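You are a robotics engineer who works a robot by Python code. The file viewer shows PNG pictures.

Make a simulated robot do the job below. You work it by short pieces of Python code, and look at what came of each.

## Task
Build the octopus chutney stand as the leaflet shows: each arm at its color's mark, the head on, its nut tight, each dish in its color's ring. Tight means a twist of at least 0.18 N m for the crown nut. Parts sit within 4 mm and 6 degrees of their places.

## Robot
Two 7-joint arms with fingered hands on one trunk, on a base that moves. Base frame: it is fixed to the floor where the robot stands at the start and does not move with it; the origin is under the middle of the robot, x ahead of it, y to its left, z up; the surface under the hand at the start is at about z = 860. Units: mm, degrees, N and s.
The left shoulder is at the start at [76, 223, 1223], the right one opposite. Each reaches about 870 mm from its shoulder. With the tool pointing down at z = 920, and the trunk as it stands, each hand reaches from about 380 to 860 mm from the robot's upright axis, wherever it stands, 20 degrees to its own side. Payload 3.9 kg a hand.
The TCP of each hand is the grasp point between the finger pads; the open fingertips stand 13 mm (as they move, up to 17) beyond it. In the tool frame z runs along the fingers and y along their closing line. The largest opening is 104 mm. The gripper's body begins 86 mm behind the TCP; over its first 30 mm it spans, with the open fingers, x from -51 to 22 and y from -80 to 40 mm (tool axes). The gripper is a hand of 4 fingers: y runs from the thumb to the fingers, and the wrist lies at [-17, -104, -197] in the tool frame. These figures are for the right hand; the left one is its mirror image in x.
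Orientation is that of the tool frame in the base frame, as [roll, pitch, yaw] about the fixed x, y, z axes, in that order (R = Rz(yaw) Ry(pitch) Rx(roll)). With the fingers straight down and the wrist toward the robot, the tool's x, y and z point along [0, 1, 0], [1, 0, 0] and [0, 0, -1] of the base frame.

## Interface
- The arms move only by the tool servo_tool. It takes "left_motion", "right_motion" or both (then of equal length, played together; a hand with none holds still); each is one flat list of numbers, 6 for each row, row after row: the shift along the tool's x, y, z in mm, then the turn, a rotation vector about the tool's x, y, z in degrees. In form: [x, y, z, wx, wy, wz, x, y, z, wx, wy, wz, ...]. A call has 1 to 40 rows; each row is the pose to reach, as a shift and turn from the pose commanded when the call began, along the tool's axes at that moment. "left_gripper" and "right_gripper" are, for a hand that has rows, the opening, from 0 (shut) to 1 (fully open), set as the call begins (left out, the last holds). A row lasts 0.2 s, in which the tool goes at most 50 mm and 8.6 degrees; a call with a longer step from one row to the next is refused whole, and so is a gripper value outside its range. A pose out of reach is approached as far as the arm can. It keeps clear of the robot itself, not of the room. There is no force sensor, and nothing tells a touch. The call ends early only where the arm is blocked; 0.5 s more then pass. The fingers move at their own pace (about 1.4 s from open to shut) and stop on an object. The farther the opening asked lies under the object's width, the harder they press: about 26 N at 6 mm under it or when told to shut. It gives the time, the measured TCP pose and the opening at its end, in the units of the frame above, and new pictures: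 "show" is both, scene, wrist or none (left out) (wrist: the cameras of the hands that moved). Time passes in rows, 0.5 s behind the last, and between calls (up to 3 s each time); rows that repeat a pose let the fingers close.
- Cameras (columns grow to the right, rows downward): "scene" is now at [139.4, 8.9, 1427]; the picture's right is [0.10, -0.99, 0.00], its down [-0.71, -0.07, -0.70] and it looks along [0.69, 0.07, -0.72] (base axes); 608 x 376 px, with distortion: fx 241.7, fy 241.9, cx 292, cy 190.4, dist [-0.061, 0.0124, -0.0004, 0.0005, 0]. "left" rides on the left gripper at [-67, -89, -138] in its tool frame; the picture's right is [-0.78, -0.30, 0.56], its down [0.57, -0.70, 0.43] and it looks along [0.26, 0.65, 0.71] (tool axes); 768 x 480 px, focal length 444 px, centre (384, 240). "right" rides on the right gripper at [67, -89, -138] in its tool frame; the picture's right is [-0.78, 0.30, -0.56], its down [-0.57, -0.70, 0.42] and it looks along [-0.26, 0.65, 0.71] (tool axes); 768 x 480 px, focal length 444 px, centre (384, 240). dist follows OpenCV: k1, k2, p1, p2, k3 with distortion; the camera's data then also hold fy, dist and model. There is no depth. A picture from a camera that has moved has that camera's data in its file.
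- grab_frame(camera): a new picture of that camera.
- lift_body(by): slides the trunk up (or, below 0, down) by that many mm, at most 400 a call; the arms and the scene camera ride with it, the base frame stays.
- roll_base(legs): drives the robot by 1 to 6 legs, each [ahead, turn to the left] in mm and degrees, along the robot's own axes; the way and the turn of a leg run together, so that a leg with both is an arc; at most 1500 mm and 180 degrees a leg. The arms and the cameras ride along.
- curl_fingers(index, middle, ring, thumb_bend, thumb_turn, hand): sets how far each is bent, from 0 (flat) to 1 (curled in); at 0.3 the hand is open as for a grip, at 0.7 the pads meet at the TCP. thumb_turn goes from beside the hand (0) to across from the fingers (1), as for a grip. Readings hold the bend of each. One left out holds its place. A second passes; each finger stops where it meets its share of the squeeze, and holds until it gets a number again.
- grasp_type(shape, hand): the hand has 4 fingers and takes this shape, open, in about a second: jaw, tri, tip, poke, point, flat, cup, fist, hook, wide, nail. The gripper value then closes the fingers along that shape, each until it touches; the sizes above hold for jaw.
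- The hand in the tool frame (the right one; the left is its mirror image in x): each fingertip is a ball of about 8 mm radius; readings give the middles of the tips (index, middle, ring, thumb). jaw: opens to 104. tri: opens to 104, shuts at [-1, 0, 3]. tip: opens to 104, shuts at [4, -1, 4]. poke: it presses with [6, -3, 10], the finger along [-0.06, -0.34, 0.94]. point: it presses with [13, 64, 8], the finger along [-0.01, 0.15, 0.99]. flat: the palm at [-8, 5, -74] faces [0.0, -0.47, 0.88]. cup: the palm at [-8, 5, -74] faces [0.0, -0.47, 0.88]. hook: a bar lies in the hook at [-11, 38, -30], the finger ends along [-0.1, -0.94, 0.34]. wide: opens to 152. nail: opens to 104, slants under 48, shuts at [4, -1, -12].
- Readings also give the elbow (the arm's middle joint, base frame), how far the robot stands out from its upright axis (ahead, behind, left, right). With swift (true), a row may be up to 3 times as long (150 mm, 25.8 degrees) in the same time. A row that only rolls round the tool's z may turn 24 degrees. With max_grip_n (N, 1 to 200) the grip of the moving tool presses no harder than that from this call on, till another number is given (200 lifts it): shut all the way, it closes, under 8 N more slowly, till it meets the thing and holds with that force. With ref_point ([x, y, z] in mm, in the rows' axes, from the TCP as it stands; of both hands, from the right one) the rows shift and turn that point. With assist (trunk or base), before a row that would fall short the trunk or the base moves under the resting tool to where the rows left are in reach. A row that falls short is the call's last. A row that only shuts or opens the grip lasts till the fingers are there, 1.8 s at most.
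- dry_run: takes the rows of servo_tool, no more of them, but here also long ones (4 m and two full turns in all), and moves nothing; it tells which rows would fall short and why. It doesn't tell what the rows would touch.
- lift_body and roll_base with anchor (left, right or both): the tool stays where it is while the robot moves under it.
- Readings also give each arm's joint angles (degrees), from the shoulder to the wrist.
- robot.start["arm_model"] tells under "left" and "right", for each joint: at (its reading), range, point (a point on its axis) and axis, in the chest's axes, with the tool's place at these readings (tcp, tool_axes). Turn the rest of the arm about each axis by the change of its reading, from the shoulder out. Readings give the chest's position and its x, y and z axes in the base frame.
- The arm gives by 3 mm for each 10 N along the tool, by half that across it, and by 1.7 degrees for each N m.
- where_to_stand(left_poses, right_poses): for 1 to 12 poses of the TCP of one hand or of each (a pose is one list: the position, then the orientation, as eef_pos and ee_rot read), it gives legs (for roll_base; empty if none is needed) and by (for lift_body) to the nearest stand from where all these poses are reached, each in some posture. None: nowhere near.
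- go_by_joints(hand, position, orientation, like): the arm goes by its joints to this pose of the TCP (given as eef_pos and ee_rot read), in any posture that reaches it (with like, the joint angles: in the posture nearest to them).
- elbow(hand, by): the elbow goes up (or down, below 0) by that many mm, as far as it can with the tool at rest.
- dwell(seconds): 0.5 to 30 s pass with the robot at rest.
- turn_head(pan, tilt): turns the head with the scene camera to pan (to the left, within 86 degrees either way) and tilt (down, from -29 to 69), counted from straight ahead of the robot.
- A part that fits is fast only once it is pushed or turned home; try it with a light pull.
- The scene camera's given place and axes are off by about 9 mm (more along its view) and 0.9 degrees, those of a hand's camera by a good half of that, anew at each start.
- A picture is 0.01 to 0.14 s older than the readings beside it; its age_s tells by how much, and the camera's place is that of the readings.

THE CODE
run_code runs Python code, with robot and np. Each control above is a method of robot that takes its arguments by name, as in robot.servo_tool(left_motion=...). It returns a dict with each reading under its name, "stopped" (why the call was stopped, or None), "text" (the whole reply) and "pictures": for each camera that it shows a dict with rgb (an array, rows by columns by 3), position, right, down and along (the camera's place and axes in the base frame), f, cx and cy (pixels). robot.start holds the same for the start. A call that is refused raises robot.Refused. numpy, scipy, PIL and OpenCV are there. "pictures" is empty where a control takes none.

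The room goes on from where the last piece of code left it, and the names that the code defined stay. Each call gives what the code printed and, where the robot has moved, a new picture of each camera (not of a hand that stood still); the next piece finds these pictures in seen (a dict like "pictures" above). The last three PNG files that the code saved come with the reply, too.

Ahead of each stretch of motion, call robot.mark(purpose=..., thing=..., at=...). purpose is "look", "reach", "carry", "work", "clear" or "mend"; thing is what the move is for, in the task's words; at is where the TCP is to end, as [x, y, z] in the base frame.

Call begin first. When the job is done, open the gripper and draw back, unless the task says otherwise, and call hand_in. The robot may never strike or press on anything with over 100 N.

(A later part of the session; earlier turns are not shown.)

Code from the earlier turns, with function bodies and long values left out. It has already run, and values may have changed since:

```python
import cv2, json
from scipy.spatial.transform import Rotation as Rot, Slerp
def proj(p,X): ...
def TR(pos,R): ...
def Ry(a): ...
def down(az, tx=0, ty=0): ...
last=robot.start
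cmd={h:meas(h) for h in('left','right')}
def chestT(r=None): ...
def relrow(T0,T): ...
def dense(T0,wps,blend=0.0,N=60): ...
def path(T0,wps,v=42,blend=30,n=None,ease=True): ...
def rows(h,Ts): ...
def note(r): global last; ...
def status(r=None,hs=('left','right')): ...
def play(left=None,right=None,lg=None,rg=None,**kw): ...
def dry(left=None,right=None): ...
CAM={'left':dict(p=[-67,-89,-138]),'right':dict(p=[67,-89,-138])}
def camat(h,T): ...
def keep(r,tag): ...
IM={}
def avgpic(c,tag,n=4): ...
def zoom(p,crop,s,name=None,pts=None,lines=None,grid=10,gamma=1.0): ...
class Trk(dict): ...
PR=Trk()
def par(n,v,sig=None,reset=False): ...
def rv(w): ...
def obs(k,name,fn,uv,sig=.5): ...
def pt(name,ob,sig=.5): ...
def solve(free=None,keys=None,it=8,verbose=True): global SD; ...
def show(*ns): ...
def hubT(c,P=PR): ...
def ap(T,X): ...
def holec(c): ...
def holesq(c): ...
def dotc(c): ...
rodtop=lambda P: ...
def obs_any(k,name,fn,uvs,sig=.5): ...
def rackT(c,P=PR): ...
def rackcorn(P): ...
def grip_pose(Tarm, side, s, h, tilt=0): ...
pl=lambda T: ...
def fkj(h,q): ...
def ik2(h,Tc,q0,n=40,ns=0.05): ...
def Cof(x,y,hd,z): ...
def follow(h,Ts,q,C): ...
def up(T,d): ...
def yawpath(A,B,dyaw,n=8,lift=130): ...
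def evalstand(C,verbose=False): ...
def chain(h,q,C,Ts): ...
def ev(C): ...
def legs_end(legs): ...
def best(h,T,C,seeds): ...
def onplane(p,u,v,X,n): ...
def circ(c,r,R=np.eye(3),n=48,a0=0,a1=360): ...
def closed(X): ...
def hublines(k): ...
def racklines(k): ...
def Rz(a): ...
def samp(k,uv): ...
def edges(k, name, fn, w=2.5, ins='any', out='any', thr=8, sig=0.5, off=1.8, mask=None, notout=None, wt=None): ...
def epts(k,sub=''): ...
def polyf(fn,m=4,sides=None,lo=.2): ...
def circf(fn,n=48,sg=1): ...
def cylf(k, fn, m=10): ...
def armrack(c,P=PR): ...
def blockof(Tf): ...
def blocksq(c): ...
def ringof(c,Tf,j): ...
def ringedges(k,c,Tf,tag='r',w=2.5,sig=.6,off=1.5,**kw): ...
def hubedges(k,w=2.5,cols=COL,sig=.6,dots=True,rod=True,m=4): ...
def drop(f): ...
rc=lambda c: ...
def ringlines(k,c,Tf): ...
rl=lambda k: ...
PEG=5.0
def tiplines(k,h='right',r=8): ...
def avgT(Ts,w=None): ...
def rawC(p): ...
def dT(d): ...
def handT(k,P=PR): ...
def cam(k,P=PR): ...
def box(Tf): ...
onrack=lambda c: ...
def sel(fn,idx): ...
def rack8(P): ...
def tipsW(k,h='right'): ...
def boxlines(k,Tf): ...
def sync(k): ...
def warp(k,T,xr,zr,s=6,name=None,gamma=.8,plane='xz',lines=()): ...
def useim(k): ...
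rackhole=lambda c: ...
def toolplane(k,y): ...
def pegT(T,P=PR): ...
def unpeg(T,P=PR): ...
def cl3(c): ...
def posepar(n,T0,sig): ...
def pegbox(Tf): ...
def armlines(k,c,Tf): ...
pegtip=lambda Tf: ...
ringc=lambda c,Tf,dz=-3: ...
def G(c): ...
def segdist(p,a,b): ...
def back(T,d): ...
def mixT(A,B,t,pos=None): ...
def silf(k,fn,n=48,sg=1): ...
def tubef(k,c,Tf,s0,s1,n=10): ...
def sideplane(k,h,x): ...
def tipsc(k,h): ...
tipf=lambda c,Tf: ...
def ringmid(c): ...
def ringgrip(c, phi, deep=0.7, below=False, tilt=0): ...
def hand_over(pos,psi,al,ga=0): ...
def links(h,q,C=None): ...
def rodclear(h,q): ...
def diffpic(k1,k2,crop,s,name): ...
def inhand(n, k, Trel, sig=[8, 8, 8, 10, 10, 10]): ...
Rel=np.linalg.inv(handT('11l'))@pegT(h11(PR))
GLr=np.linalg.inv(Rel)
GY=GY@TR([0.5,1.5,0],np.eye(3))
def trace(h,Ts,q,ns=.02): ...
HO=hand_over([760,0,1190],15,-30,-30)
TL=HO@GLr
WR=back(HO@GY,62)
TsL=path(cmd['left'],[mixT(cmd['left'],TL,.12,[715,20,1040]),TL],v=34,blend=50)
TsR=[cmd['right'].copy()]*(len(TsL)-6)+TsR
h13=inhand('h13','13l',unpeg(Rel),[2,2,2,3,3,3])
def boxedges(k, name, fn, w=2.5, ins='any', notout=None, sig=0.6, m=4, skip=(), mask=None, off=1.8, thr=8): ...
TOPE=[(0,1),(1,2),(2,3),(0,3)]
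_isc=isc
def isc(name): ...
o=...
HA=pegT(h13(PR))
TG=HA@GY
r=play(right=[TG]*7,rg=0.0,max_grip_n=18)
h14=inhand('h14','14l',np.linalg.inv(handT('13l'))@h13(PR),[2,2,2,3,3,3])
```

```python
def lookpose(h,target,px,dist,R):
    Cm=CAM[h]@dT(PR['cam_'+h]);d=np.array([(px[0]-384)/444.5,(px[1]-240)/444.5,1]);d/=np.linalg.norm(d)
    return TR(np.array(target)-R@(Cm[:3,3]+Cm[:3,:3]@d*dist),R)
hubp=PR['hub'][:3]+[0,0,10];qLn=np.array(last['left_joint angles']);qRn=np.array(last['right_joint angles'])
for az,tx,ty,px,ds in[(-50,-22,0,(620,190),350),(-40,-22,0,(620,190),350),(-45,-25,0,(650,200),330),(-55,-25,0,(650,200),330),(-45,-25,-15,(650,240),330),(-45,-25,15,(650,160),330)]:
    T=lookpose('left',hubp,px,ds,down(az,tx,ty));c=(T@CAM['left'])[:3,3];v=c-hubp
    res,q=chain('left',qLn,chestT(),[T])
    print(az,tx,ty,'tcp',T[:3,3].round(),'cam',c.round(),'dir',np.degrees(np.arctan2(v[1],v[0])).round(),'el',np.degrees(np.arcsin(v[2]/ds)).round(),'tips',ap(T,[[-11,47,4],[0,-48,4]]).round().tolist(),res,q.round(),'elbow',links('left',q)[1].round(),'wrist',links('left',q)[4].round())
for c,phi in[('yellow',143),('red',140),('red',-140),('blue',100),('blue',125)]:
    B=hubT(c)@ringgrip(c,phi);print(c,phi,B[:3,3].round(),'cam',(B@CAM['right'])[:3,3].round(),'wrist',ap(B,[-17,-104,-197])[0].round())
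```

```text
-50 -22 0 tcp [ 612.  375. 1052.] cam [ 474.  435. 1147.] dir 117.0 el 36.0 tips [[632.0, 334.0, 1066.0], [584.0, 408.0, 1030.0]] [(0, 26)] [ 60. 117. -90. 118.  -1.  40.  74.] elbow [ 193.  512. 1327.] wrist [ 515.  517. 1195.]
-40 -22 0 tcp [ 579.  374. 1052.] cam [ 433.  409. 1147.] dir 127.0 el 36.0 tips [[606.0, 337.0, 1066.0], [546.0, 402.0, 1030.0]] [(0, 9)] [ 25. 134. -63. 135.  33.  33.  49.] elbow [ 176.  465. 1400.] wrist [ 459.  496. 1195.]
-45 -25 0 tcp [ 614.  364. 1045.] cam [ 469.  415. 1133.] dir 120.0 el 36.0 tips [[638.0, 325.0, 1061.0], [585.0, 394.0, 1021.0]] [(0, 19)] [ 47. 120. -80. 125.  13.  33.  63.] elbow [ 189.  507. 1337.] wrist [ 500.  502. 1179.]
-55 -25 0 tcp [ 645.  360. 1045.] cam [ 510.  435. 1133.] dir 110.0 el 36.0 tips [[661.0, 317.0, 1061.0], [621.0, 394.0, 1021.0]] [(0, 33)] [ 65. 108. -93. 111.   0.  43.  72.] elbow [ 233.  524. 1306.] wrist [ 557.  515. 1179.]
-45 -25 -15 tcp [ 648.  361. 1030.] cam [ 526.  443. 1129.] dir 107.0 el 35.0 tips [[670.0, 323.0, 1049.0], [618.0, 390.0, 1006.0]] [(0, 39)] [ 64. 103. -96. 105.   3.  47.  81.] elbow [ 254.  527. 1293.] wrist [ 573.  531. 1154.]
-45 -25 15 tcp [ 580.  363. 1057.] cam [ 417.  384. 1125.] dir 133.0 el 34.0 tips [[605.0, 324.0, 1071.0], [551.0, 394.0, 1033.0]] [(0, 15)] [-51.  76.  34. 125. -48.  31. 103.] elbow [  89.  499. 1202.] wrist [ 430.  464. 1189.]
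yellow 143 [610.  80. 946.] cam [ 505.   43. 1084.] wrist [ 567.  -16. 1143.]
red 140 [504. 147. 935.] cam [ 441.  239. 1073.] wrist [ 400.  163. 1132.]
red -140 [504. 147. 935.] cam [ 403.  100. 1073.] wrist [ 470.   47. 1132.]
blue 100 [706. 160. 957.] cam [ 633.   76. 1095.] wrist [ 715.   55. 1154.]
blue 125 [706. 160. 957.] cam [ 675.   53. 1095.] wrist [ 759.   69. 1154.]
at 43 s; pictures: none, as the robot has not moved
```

```python
PEG0=PEG
def seatT(c,P=PR):return hubT(c,P)@TR([PEG-P['peg'][0],0,0],np.eye(3))   # peg frame when seated
TO=lookpose('left',hubp,(640,195),345,down(-48,-24,0))
sync('14r')
GYr=np.linalg.inv(pegT(h14(PR)))@handT('14r')
B=seatT('yellow')@GYr;out=hubT('yellow')[:3,0]
def shift(T,v):
    T=T.copy();T[:3,3]+=v;return T
HV=up(B,26+12)
L0=cmd['left'].copy()
TsL=[L0]*2+[back(L0,6),back(L0,22)]+path(back(L0,22),[back(L0,75),mixT(L0,TO,.55,[690,230,1170]),TO],v=44,blend=35)
R0=cmd['right'].copy()
TsR=[R0]*6+path(R0,[mixT(R0,HV,.6,[690,-10,1130]),shift(up(HV,45),out*28),HV],v=40,blend=25)
print(len(TsL),len(TsR));d=dry(left=TsL,right=TsR);print(d['text'][:300])
a,q1=trace('left',TsL,np.array(last['left_joint angles']));b,q2=trace('right',TsR,np.array(last['right_joint angles']))
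print(a.T,q1.round());print(b.T,q2.round())
Gi=np.linalg.inv(GYr)
print([ap(T@Gi,[0,0,-26])[0].round().tolist() for T in TsR[6:]])
```

```text
sync right [ 1.53 -1.09 -0.24] [ 0.29 -0.2   0.17]
16 30
every row is in reach
left fingertips at the last pose, as now bent (base frame): [[630.0, 345.0, 1061.0], [644.0, 360.0, 1060.0], [618.0, 417.0, 1108.0], [595.0, 398.0, 1034.0]]
right fingertips at the last pose, as now bent (base frame): [[617.0, 116.0, 982.0], [635.0, 104.0, 982.0], [630.0, 64.0,
[[  0   0   0   0   0   0   0   0   0   0   0   0   0   0   0   0]
 [ 23  23  22  20  17  13  11   9  11  16  18  20  21  23  24  25]
 [136 136 141 153 170 199 214 201 183 168 155 147 151 165 181 189]
 [231 231 232 235 241 246 239 235 236 242 246 252 263 278 291 298]] [  76.  118. -106.  119.   -1.   38.   73.]
[[  0   0   0   0   0   0   0   0   0   0   0   0   0   0   0   0   0   0   0   0   0   0   0   0   0   0   0   0   0   0]
 [ 45  46  46  46  46  46  48  50  47  44  41  38  35  32  29  26  23  21  18  16  15  13  13  12  12  13  15  18  20  21]
 [292 292 292 292 292 292 290 285 280 275 270 266 261 257 253 248 245 241 237 227 213 199 186 174 162 151 141 128 117 114]
 [457 457 457 457 457 457 457 456 454 451 447 443 437 430 423 415 406 397 388 372 351 331 311 293 275 260 247 229 205 195]] [  65.   60.  -64.  123. -114.   58. -149.]
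[[813.0, 72.0, 1169.0], [805.0, 73.0, 1167.0], [796.0, 75.0, 1165.0], [788.0, 76.0, 1162.0], [779.0, 77.0, 1158.0], [769.0, 79.0, 1155.0], [760.0, 80.0, 1151.0], [751.0, 80.0, 1146.0], [741.0, 81.0, 1141.0], [732.0, 81.0, 1136.0], [723.0, 82.0, 1130.0], [713.0, 82.0, 1124.0], [704.0, 81.0, 1117.0], [693.0, 85.0, 1106.0], [681.0, 93.0, 1092.0], [669.0, 99.0, 1078.0], [658.0, 106.0, 1063.0], [647.0, 113.0, 1048.0], [636.0, 119.0, 1033.0], [626.0, 125.0, 1018.0], [616.0, 131.0, 1003.0], [607.0, 142.0, 980.0], [605.0, 157.0, 954.0], [604.0, 165.0, 942.0]]
at 43 s; pictures: scene
```

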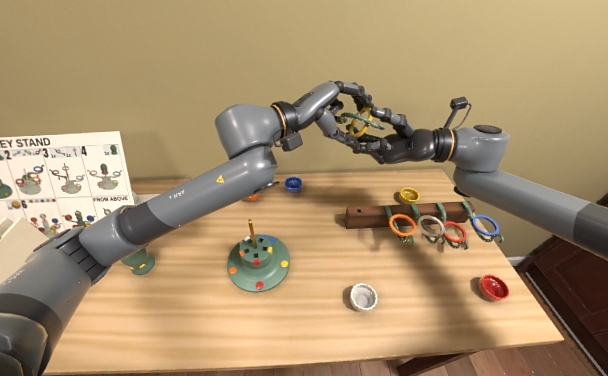

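```python
robot.mark(purpose='carry',thing='yellow arm',at=list(B[:3,3]))
r=play(left=TsL,right=TsR,lg=0.76);status();print(r['right_fingertips'],r['left_elbow'])
for c in('left','right','scene'):avgpic(c,'15')
h15=inhand('h15','15r',unpeg(Gi),[3,3,3,4,4,4])
def around(k,X,hw,hh=None):
    q=proj(cam(k),X)[0];hh=hh or hw;return (int(q[0]-hw),int(q[1]-hh),int(q[0]+hw),int(q[1]+hh))
sock=hubT('yellow')[:3,3]
zoom(IM['15r'],(200,110,500,440),3,'a.png',lines=armlines('15r','yellow',h15)+hublines('15r'),grid=20,gamma=.8)
zoom(IM['15l'],around('15l',sock+[0,0,25],110,100),5,'b.png',lines=armlines('15l','yellow',h15)+hublines('15l'),grid=20,gamma=.8)
```

```text
t 52.0 stopped None chest [195.0, 13.8, 1217.9] base [193.6, 12.1, 8.1]
left [614.7, 374.2, 1050.0] [155.8, -0.1, 42.0] w 81.6 err [-0.02 -0.14 -1.63] [-0.08 -0.21 -0.  ] q [-30.4, 86.5, 30.8, 122.1, 134.6, -45.1, -52.7]
right [607.9, 84.6, 987.0] [-179.5, -0.3, 146.5] w 50.7 err [-0.73  2.19  1.67] [ 0.11  0.5  -0.35] q [77.0, 62.6, -74.9, 122.9, -110.9, 51.5, -144.1]
[[10.1, 32.0, 3.6], [-11.4, 32.4, 4.0], [-29.4, -5.0, -64.5], [-0.6, -36.2, 3.2]] [158.8, 522.3, 1214.9]
at 52 s; pictures: scene, right, left, a.png, b.png
```

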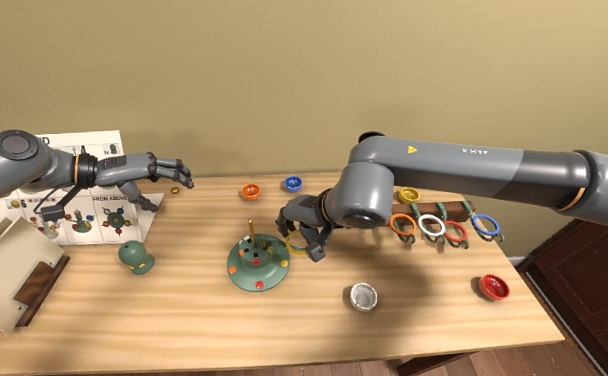

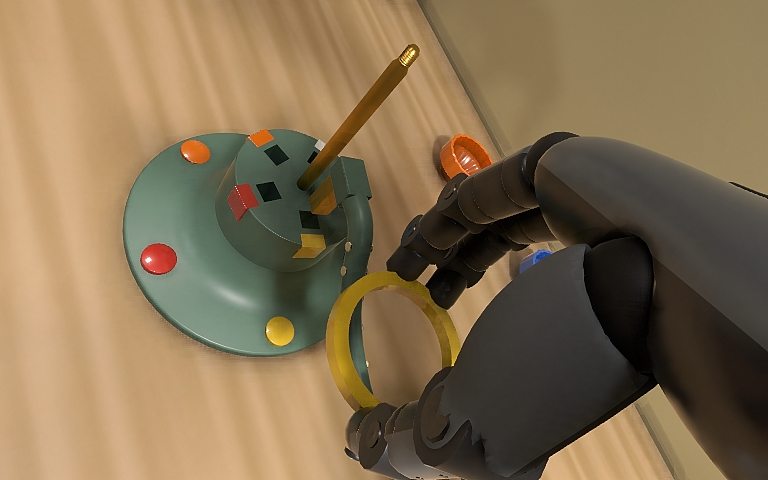

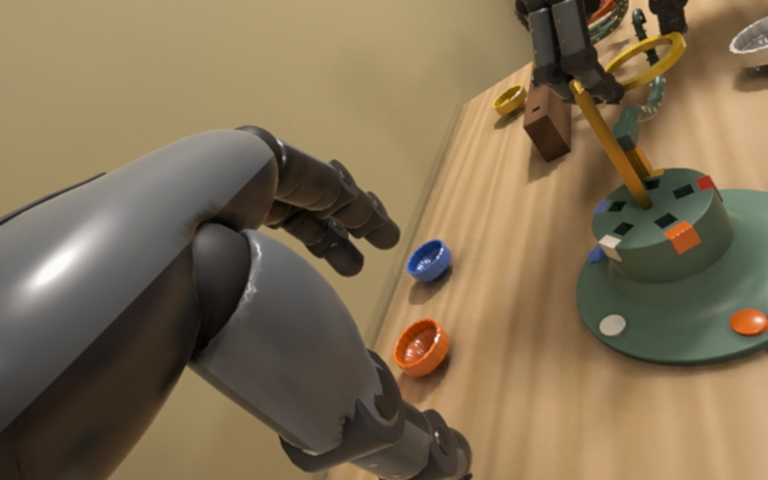

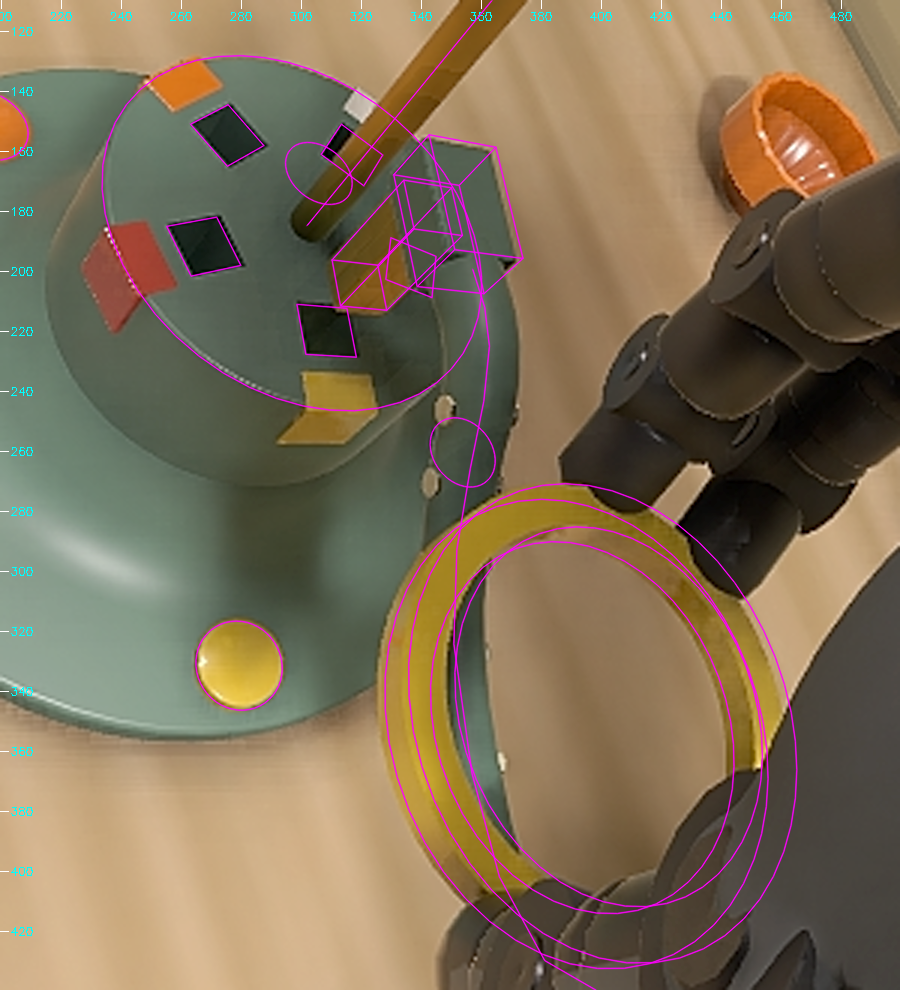

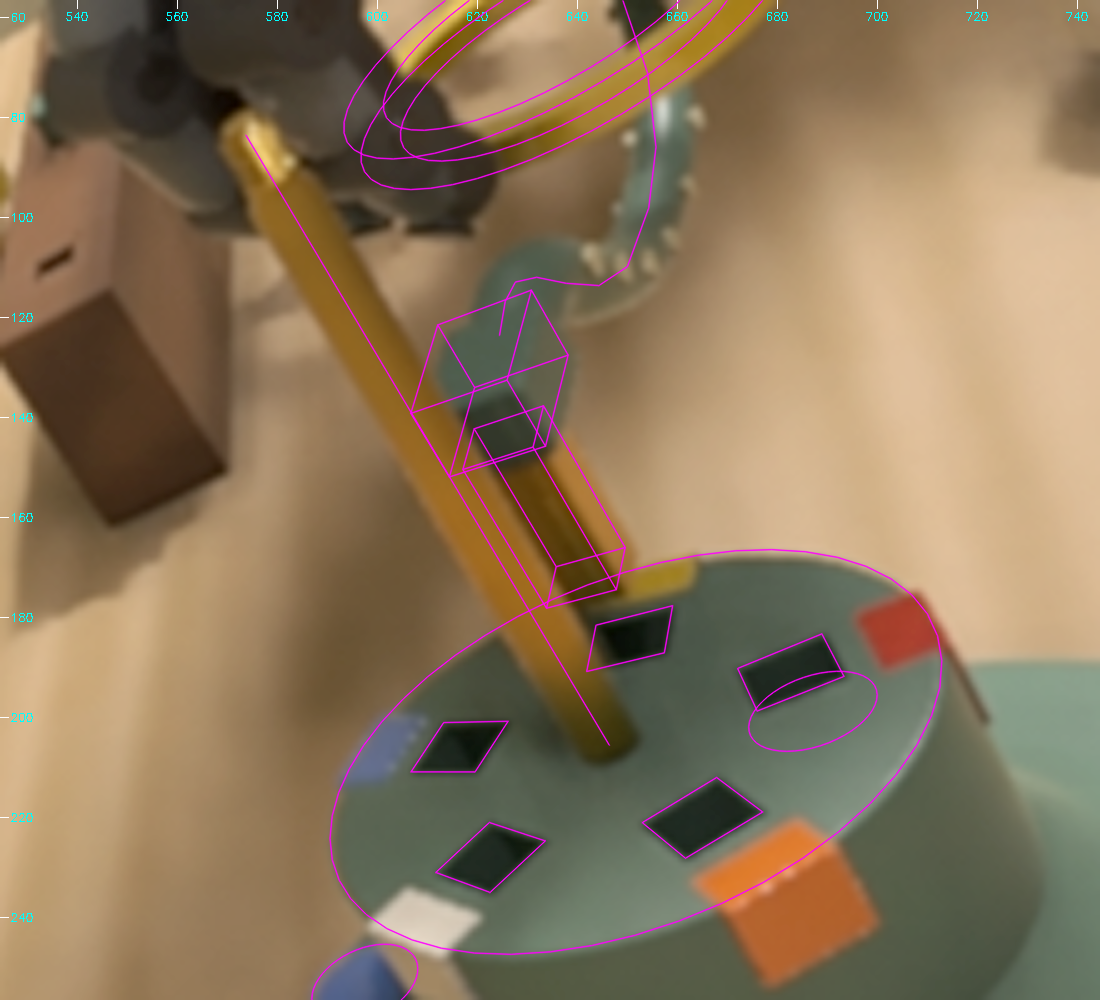

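```python
def segmask(k,a,b,r):
    # False for edge points that lie in front of / behind the rod's picture
    q=proj(cam(k),[a,b])
    def f(e,X):
        t=np.clip((e-q[0])@(q[1]-q[0])/((q[1]-q[0])**2).sum(),0,1);return np.linalg.norm(e-q[0]-t[:,None]*(q[1]-q[0]),axis=1)>r
    return f
def rodmask(k,extra=2.5):
    d=np.linalg.norm(cam(k)['position']-rodtop(PR));return segmask(k,PR['hub'][:3],rodtop(PR),4.3*444/d*1.15+extra)
def report(c,Tf):
    D=np.linalg.inv(seatT(c))@pegT(Tf(PR))
    tip=ap(D,[PR['peg'][0]-PEG,0,-PR['peg'][2]])[0]-[PR['peg'][0]-PEG,0,0]
    print('peg tip in socket frame',tip,'root',D[:3,3],'rot',np.degrees(Rot.from_matrix(D[:3,:3]).as_rotvec()));return D
def fitheld(c,tag,Tf,ws=(3.5,2.5,2),cams='rl',hub=True,blk=True):
    for w in ws:
        o=[]
        for cc in cams:
            k=tag+cc;m=rodmask(k)
            if hub:o.append(hubedges(k,w,dots=True,rod=False))
            o.append(ringedges(k,c,Tf,'k',w=w+(1 if cc=='r' else 0),off=2.5 if cc=='r' else 1.8,sig=.8))
            if blk:o.append(boxedges(k,'k_blk',box(Tf),w,'green','green',mask=m))
            o.append(boxedges(k,'k_peg',pegbox(Tf),w,'brass','brass',skip=TOPE,mask=m,m=5))
        solve(it=2,verbose=w==ws[-1])
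    print(o)
fitheld('yellow','15',h15)
show('h15','hub','hubg','peg','cam_right','cam_left');D=report('yellow',h15)
zoom(IM['15r'],(240,120,400,270),7,'a.png',lines=armlines('15r','yellow',h15)+hublines('15r')[:5],grid=20,gamma=.7,pts=epts('15r'))
zoom(IM['15l'],(585,95,705,215),8,'b.png',lines=armlines('15l','yellow',h15)+hublines('15l')[:5],grid=20,gamma=.7,pts=epts('15l'))
zoom(IM['15r'],(280,30,440,200),6,'c.png',grid=20,gamma=.8)
```

```text
worst [(('9r', 'hring0yellow'), 2.2), (('6s', 'f_arch'), 1.6), (('6l', 'f_tube'), 1.4), (('7r', 'fring0yellow'), 1.3), (('15r', 'holewhite'), 1.3), (('15l', 'k_peg'), 1.3), (('6s', 'f_pegtip'), 1.2), (('9l', 'h_tube'), 1.2)]
[[16, 8, 0, 7, 16, 32, 12, 9, 0, 0, 8], [15, 17], 12, 13, [16, 5, 11, 16, 16, 33, 0, 0, 2, 3, 0], [11, 15], 2, 7]
h15 [-0.21 -0.91 -0.64 -0.11 -0.45 -0.49] +- [0.44 0.39 0.54 0.26 0.21 0.18]
hub [602.96 186.4  930.18 201.7 ] +- [0.36 0.44 0.45 0.09]
hubg [21.97  5.05 37.71] +- [0.05 0.02 0.07]
peg [ 5.37  4.55 25.94] +- [0.16 0.08 0.29]
cam_right [-6.38 -2.03  3.73  0.32 -0.05 -0.35] +- [0.49 0.53 0.42 0.08 0.07 0.07]
cam_left [-2.91  0.84 -0.57  0.35 -0.25  0.6 ] +- [0.51 0.56 0.46 0.07 0.06 0.06]
peg tip in socket frame [-1.53 -0.46 12.06] root [-1.68 -0.2  38.  ] rot [-0.56 -0.32 -0.82]
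at 52 s; pictures: a.png, b.png, c.png
```

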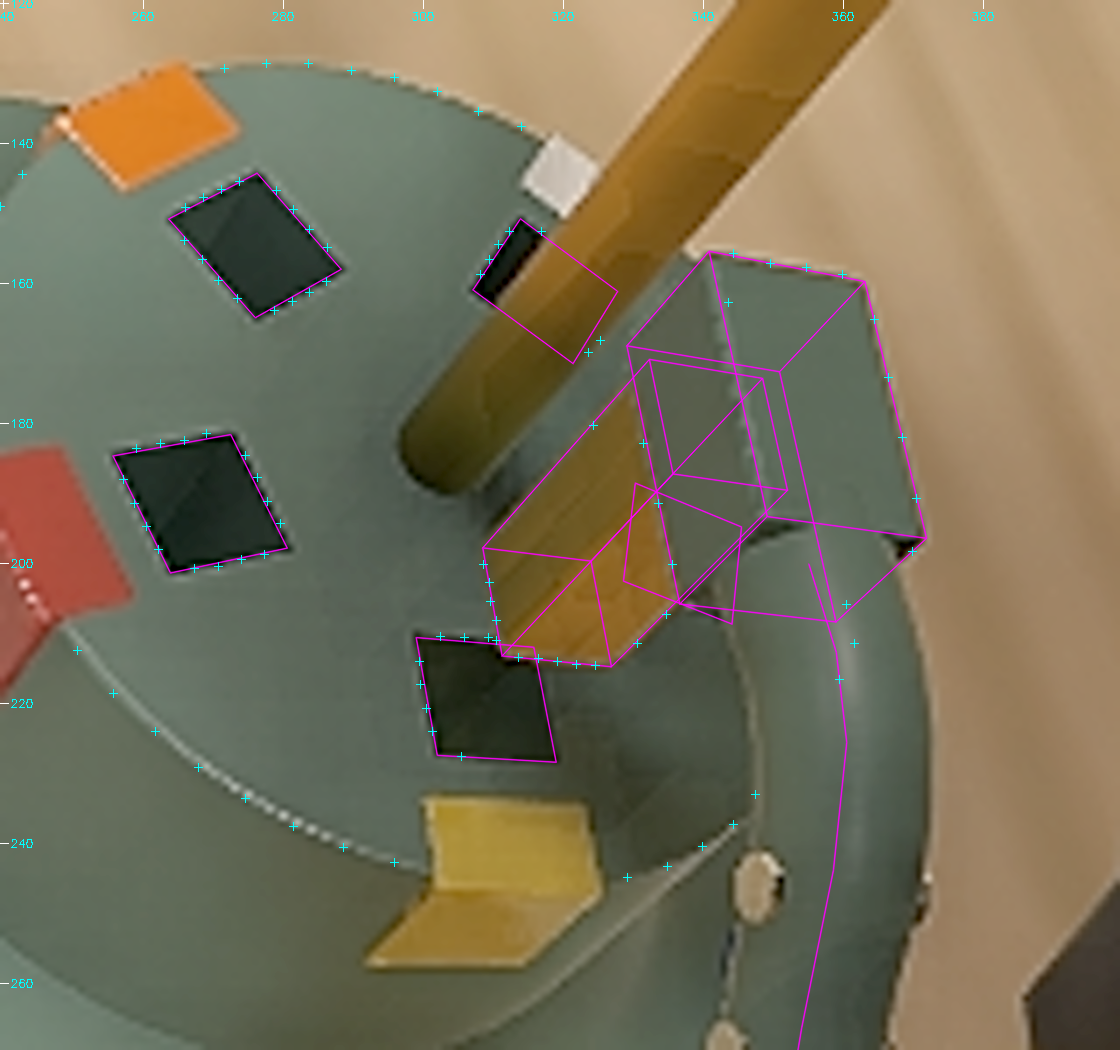

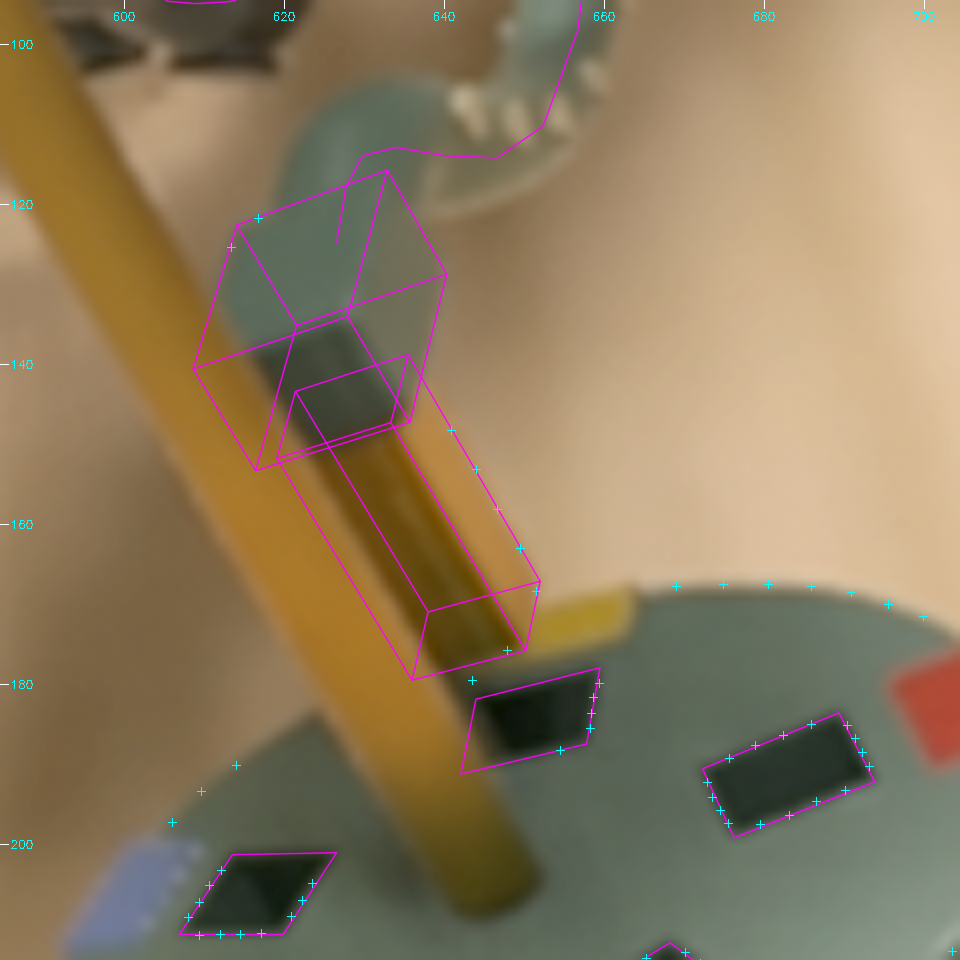

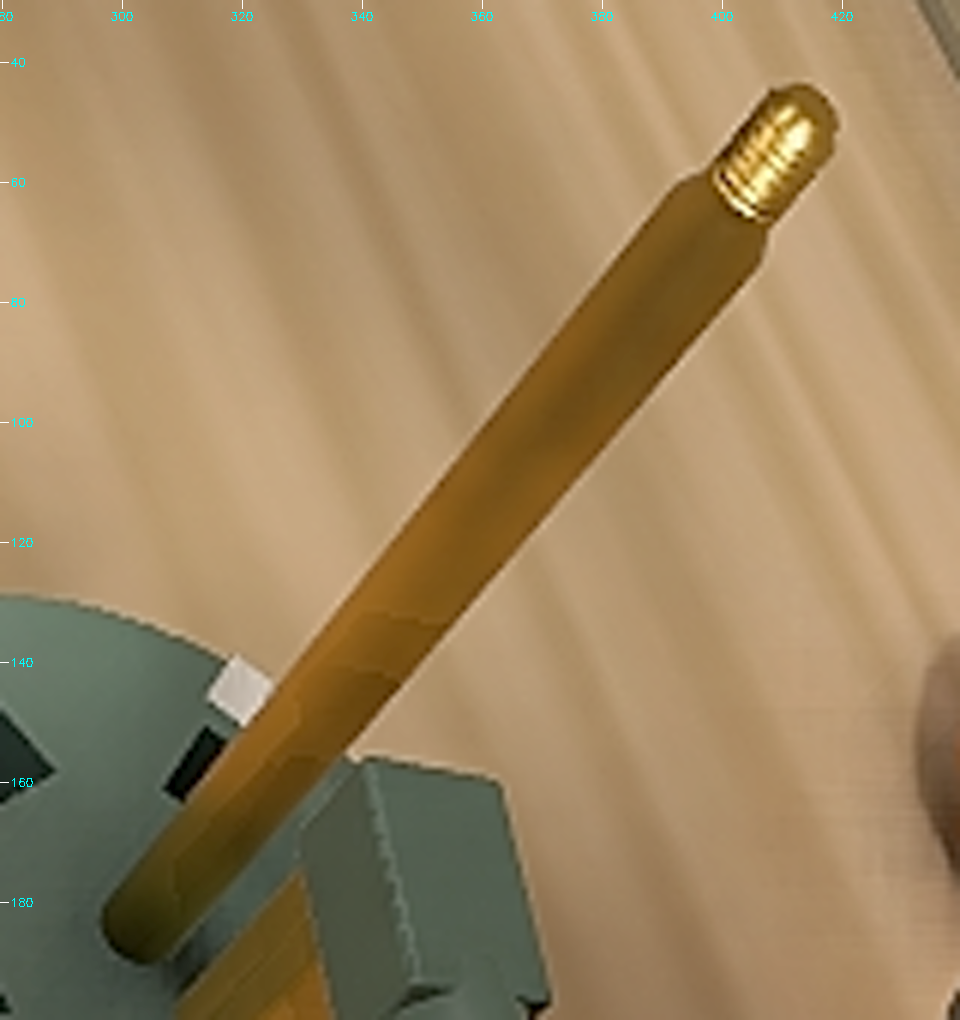

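```python
def heldgoal(c,k,Tf,dz,h='right',off=(0,0)):
    # hand pose that puts the held arm dz above its seat
    return seatT(c)@TR([off[0],off[1],dz],np.eye(3))@np.linalg.inv(pegT(Tf(PR)))@handT(k)
def look(tag,cams=('left','right')):
    for c in cams:avgpic(c,tag)
def carryover(n,k,kold,Tfold,sig=[.6,.6,.6,.8,.8,.8]):
    return inhand(n,k,np.linalg.inv(handT(kold))@Tfold(PR),sig)
def pegview(c,tag,Tf,sr=7,sl=8):
    s=hubT(c)[:3,3]+[0,0,12]
    zoom(IM[tag+'r'],around(tag+'r',s,70),sr,'a.png',lines=armlines(tag+'r',c,Tf)+hublines(tag+'r')[:5],grid=20,gamma=.7)
    zoom(IM[tag+'l'],around(tag+'l',s,55),sl,'b.png',lines=armlines(tag+'l',c,Tf)+hublines(tag+'l')[:5],grid=20,gamma=.7)
sync('15r');T=heldgoal('yellow','15r',h15,26+2.2)
r=play(right=path(cmd['right'],[T],n=2,ease=False)+[T]);look('16')
h16=carryover('h16','16r','15r',h15);fitheld('yellow','16',h16,ws=(3,2));D=report('yellow',h16);show('h16');pegview('yellow','16',h16)
```

```text
sync right [-0.37  1.81  1.22] [ 0.11  0.45 -0.35]
worst [(('16r', 'holeblue'), 2.6), (('9r', 'hring0yellow'), 2.2), (('6s', 'f_arch'), 1.6), (('6l', 'f_tube'), 1.4), (('7r', 'fring0yellow'), 1.3), (('15l', 'k_peg'), 1.3), (('7r', 'f_pegtip'), 1.2), (('9l', 'h_tube'), 1.2)]
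[[16, 0, 3, 5, 16, 34, 11, 9, 0, 0, 8], [15, 17], 10, 15, [16, 0, 11, 16, 16, 34, 0, 0, 0, 3, 0], [12, 13], 2, 3]
peg tip in socket frame [-0.55  0.08  2.15] root [-0.74  0.08 28.16] rot [-0.01 -0.42  0.14]
h16 [-0.07  0.15 -0.1  -0.01  0.01  0.04] +- [0.34 0.31 0.39 0.24 0.18 0.16]
at 53 s; pictures: scene, right, a.png, b.png
```

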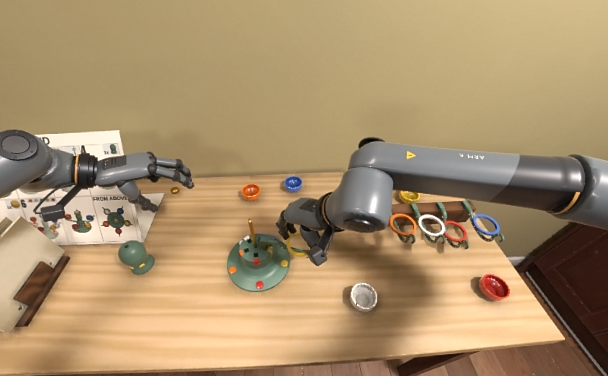

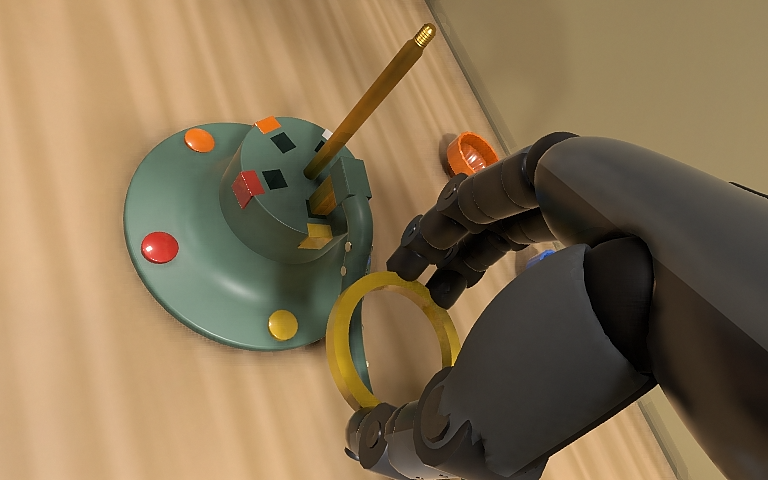

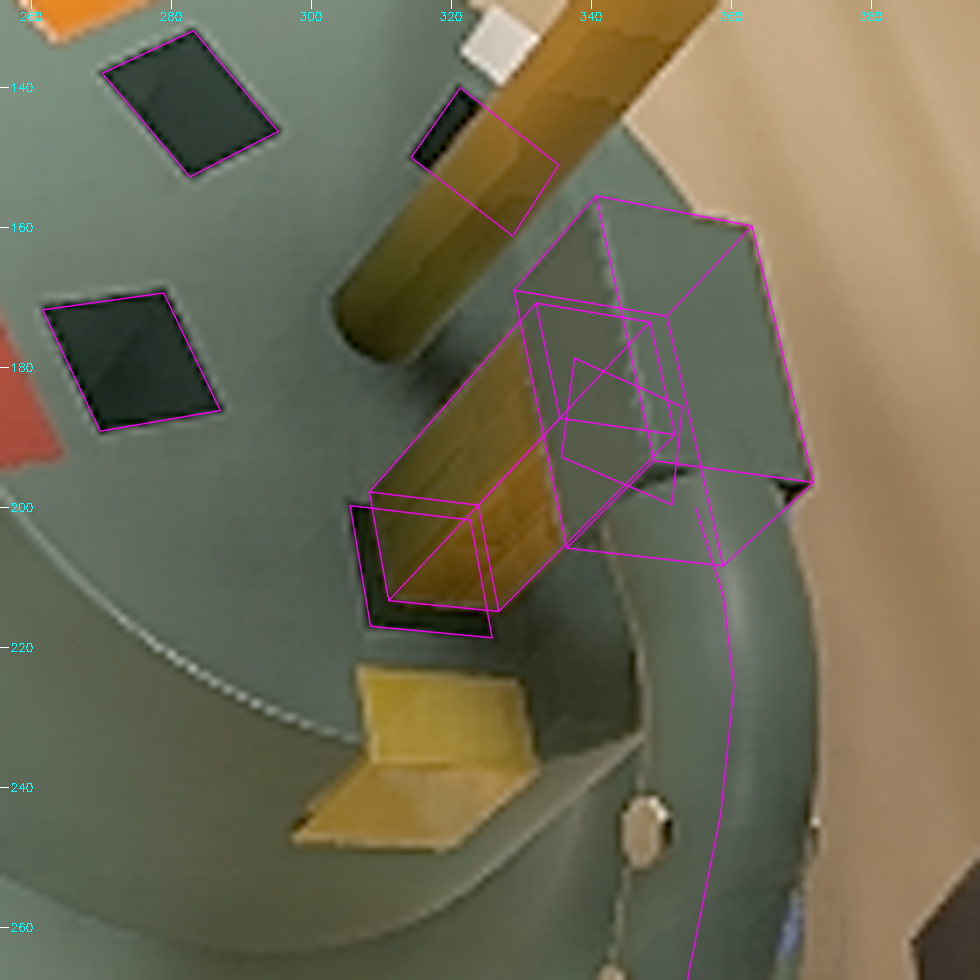

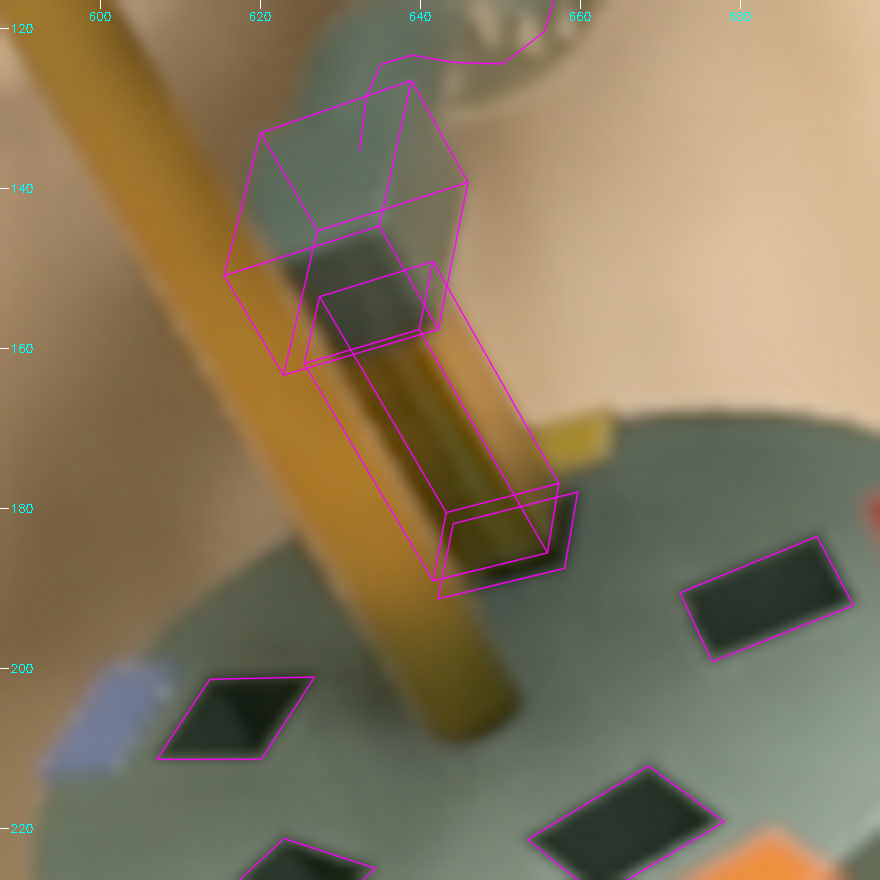

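```python
def trimmed(keys=None):pass
sync('16r');g=lambda dz:heldgoal('yellow','16r',h16,dz)
Ts=[g(27.6),g(26),g(23),g(20),g(18)]
r=play(right=Ts);look('17');print(r['right_fingertips'])
h17=carryover('h17','17r','16r',h16,[1.5,1.5,1.5,3,3,3])
pegview('yellow','17',h17)
diffpic('16r','17r',(280,140,480,420),3,'c.png')
```

```text
sync right [0.12 0.59 0.59] [-0.43 -0.03  0.13]
[[10.1, 32.0, 3.6], [-11.4, 32.4, 4.0], [-29.4, -5.0, -64.5], [-0.6, -36.2, 3.2]]
at 54 s; pictures: scene, right, a.png, b.png, c.png
```

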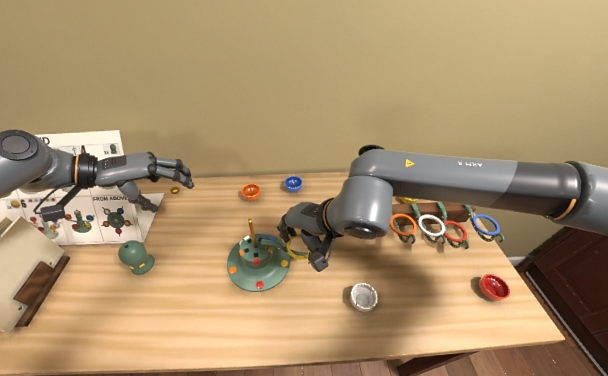

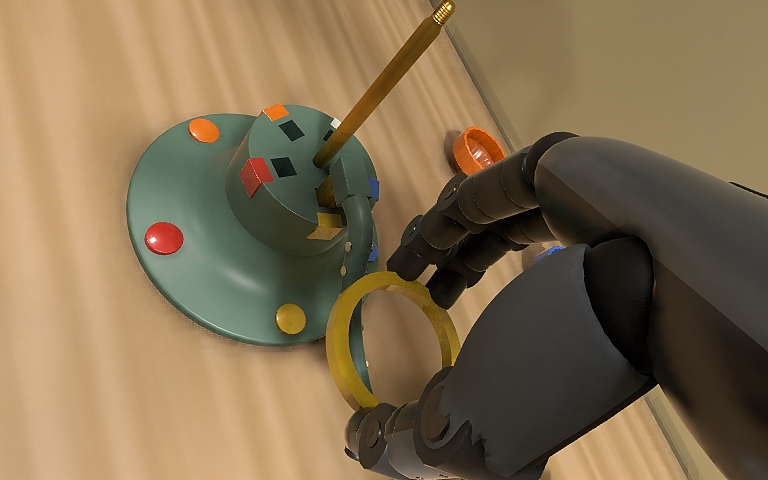

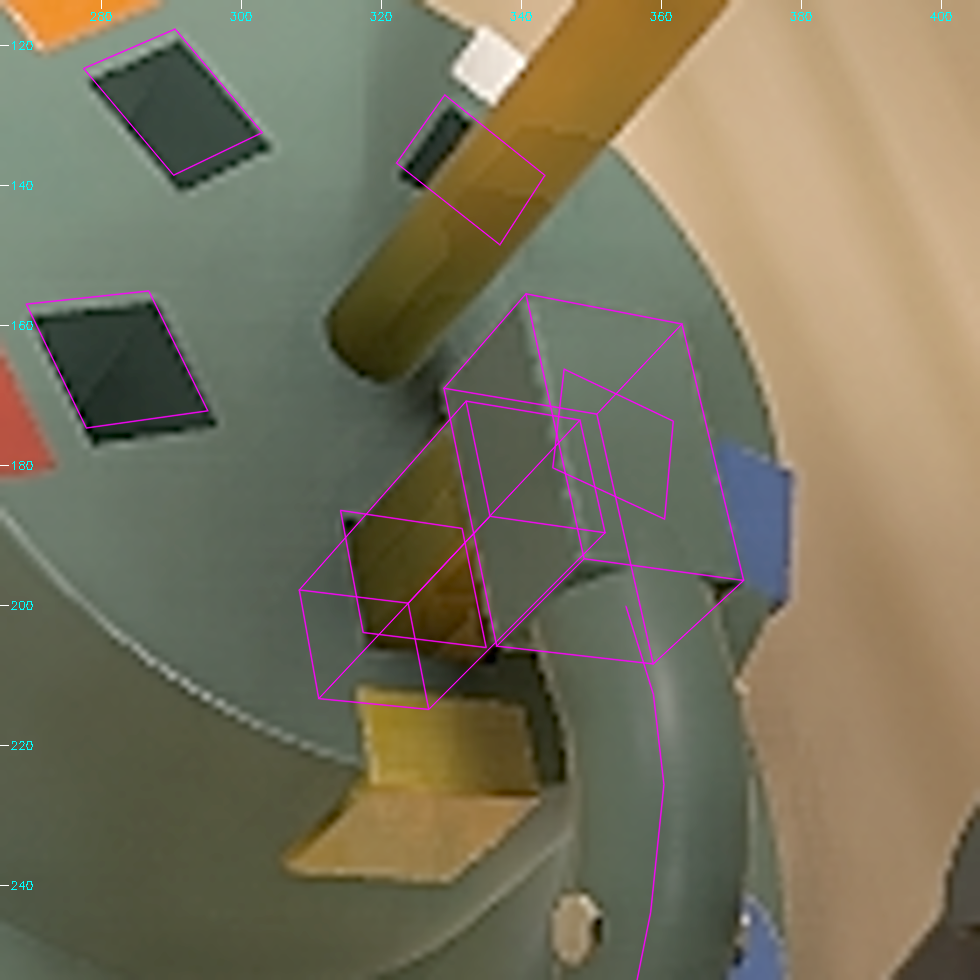

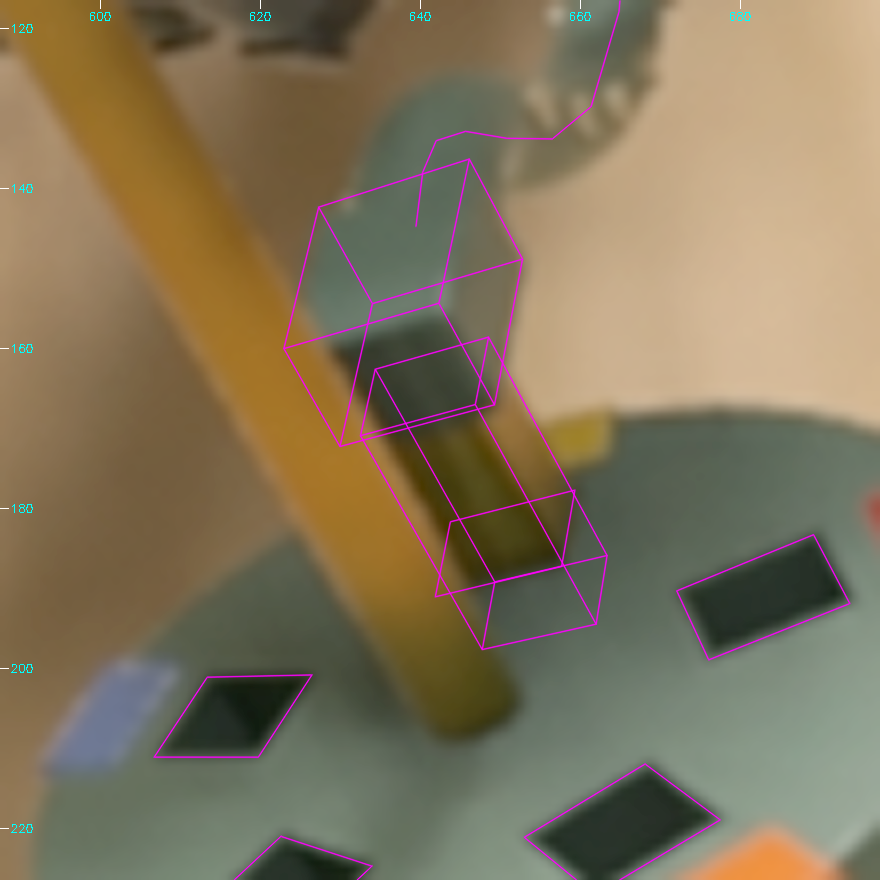

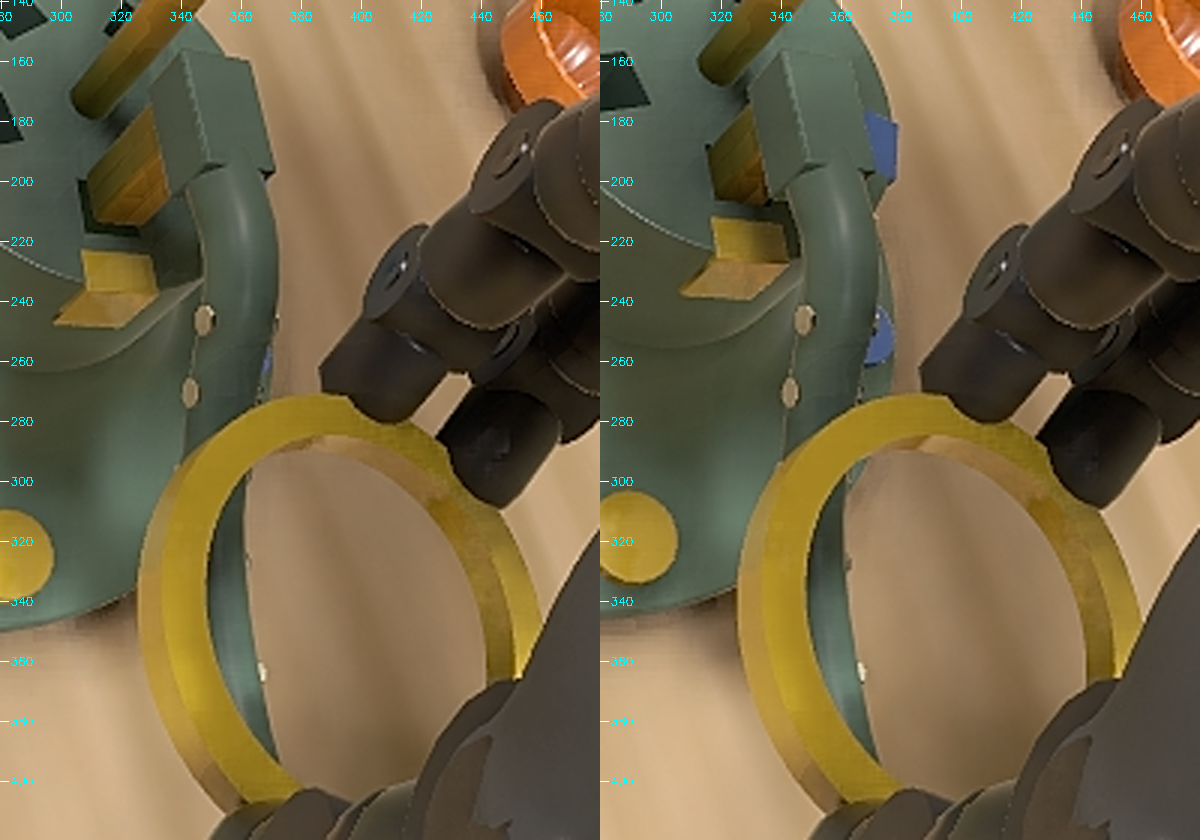

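```python
robot.mark(purpose='work',thing='yellow arm',at=list(g(0)[:3,3]))
r=play(right=[g(14),g(9),g(4),g(1),g(-.8)]);look('18');print(r['right_fingertips'])
h18=carryover('h18','18r','16r',h16,[1,1,1,2,2,2])
for w in(4,2.5):
    for k in('18r','18l'):
        hubedges(k,w,cols=['red','orange','white'],rod=False);ringedges(k,'yellow',h18,'k',w=w,off=2.2,sig=.8);boxedges(k,'k_blk',box(h18),w,'green','green',mask=rodmask(k))
    solve(free=['h18','e_18r','e_18l'],it=3,verbose=False)
report('yellow',h18);print(PR['h18'])
pegview('yellow','18',h18)
diffpic('16r','18r',(280,130,480,420),3,'c.png')
```

```text
[[10.1, 32.0, 3.6], [-11.4, 32.4, 4.0], [-29.4, -5.0, -64.5], [-0.6, -36.2, 3.2]]
peg tip in socket frame [ -0.13  -0.16 -24.96] root [0.54 0.   1.05] rot [-0.37  1.47 -0.15]
[-0.14  0.18 -0.06 -0.88  1.25 -0.3 ]
at 55 s; pictures: scene, right, a.png, b.png, c.png
```

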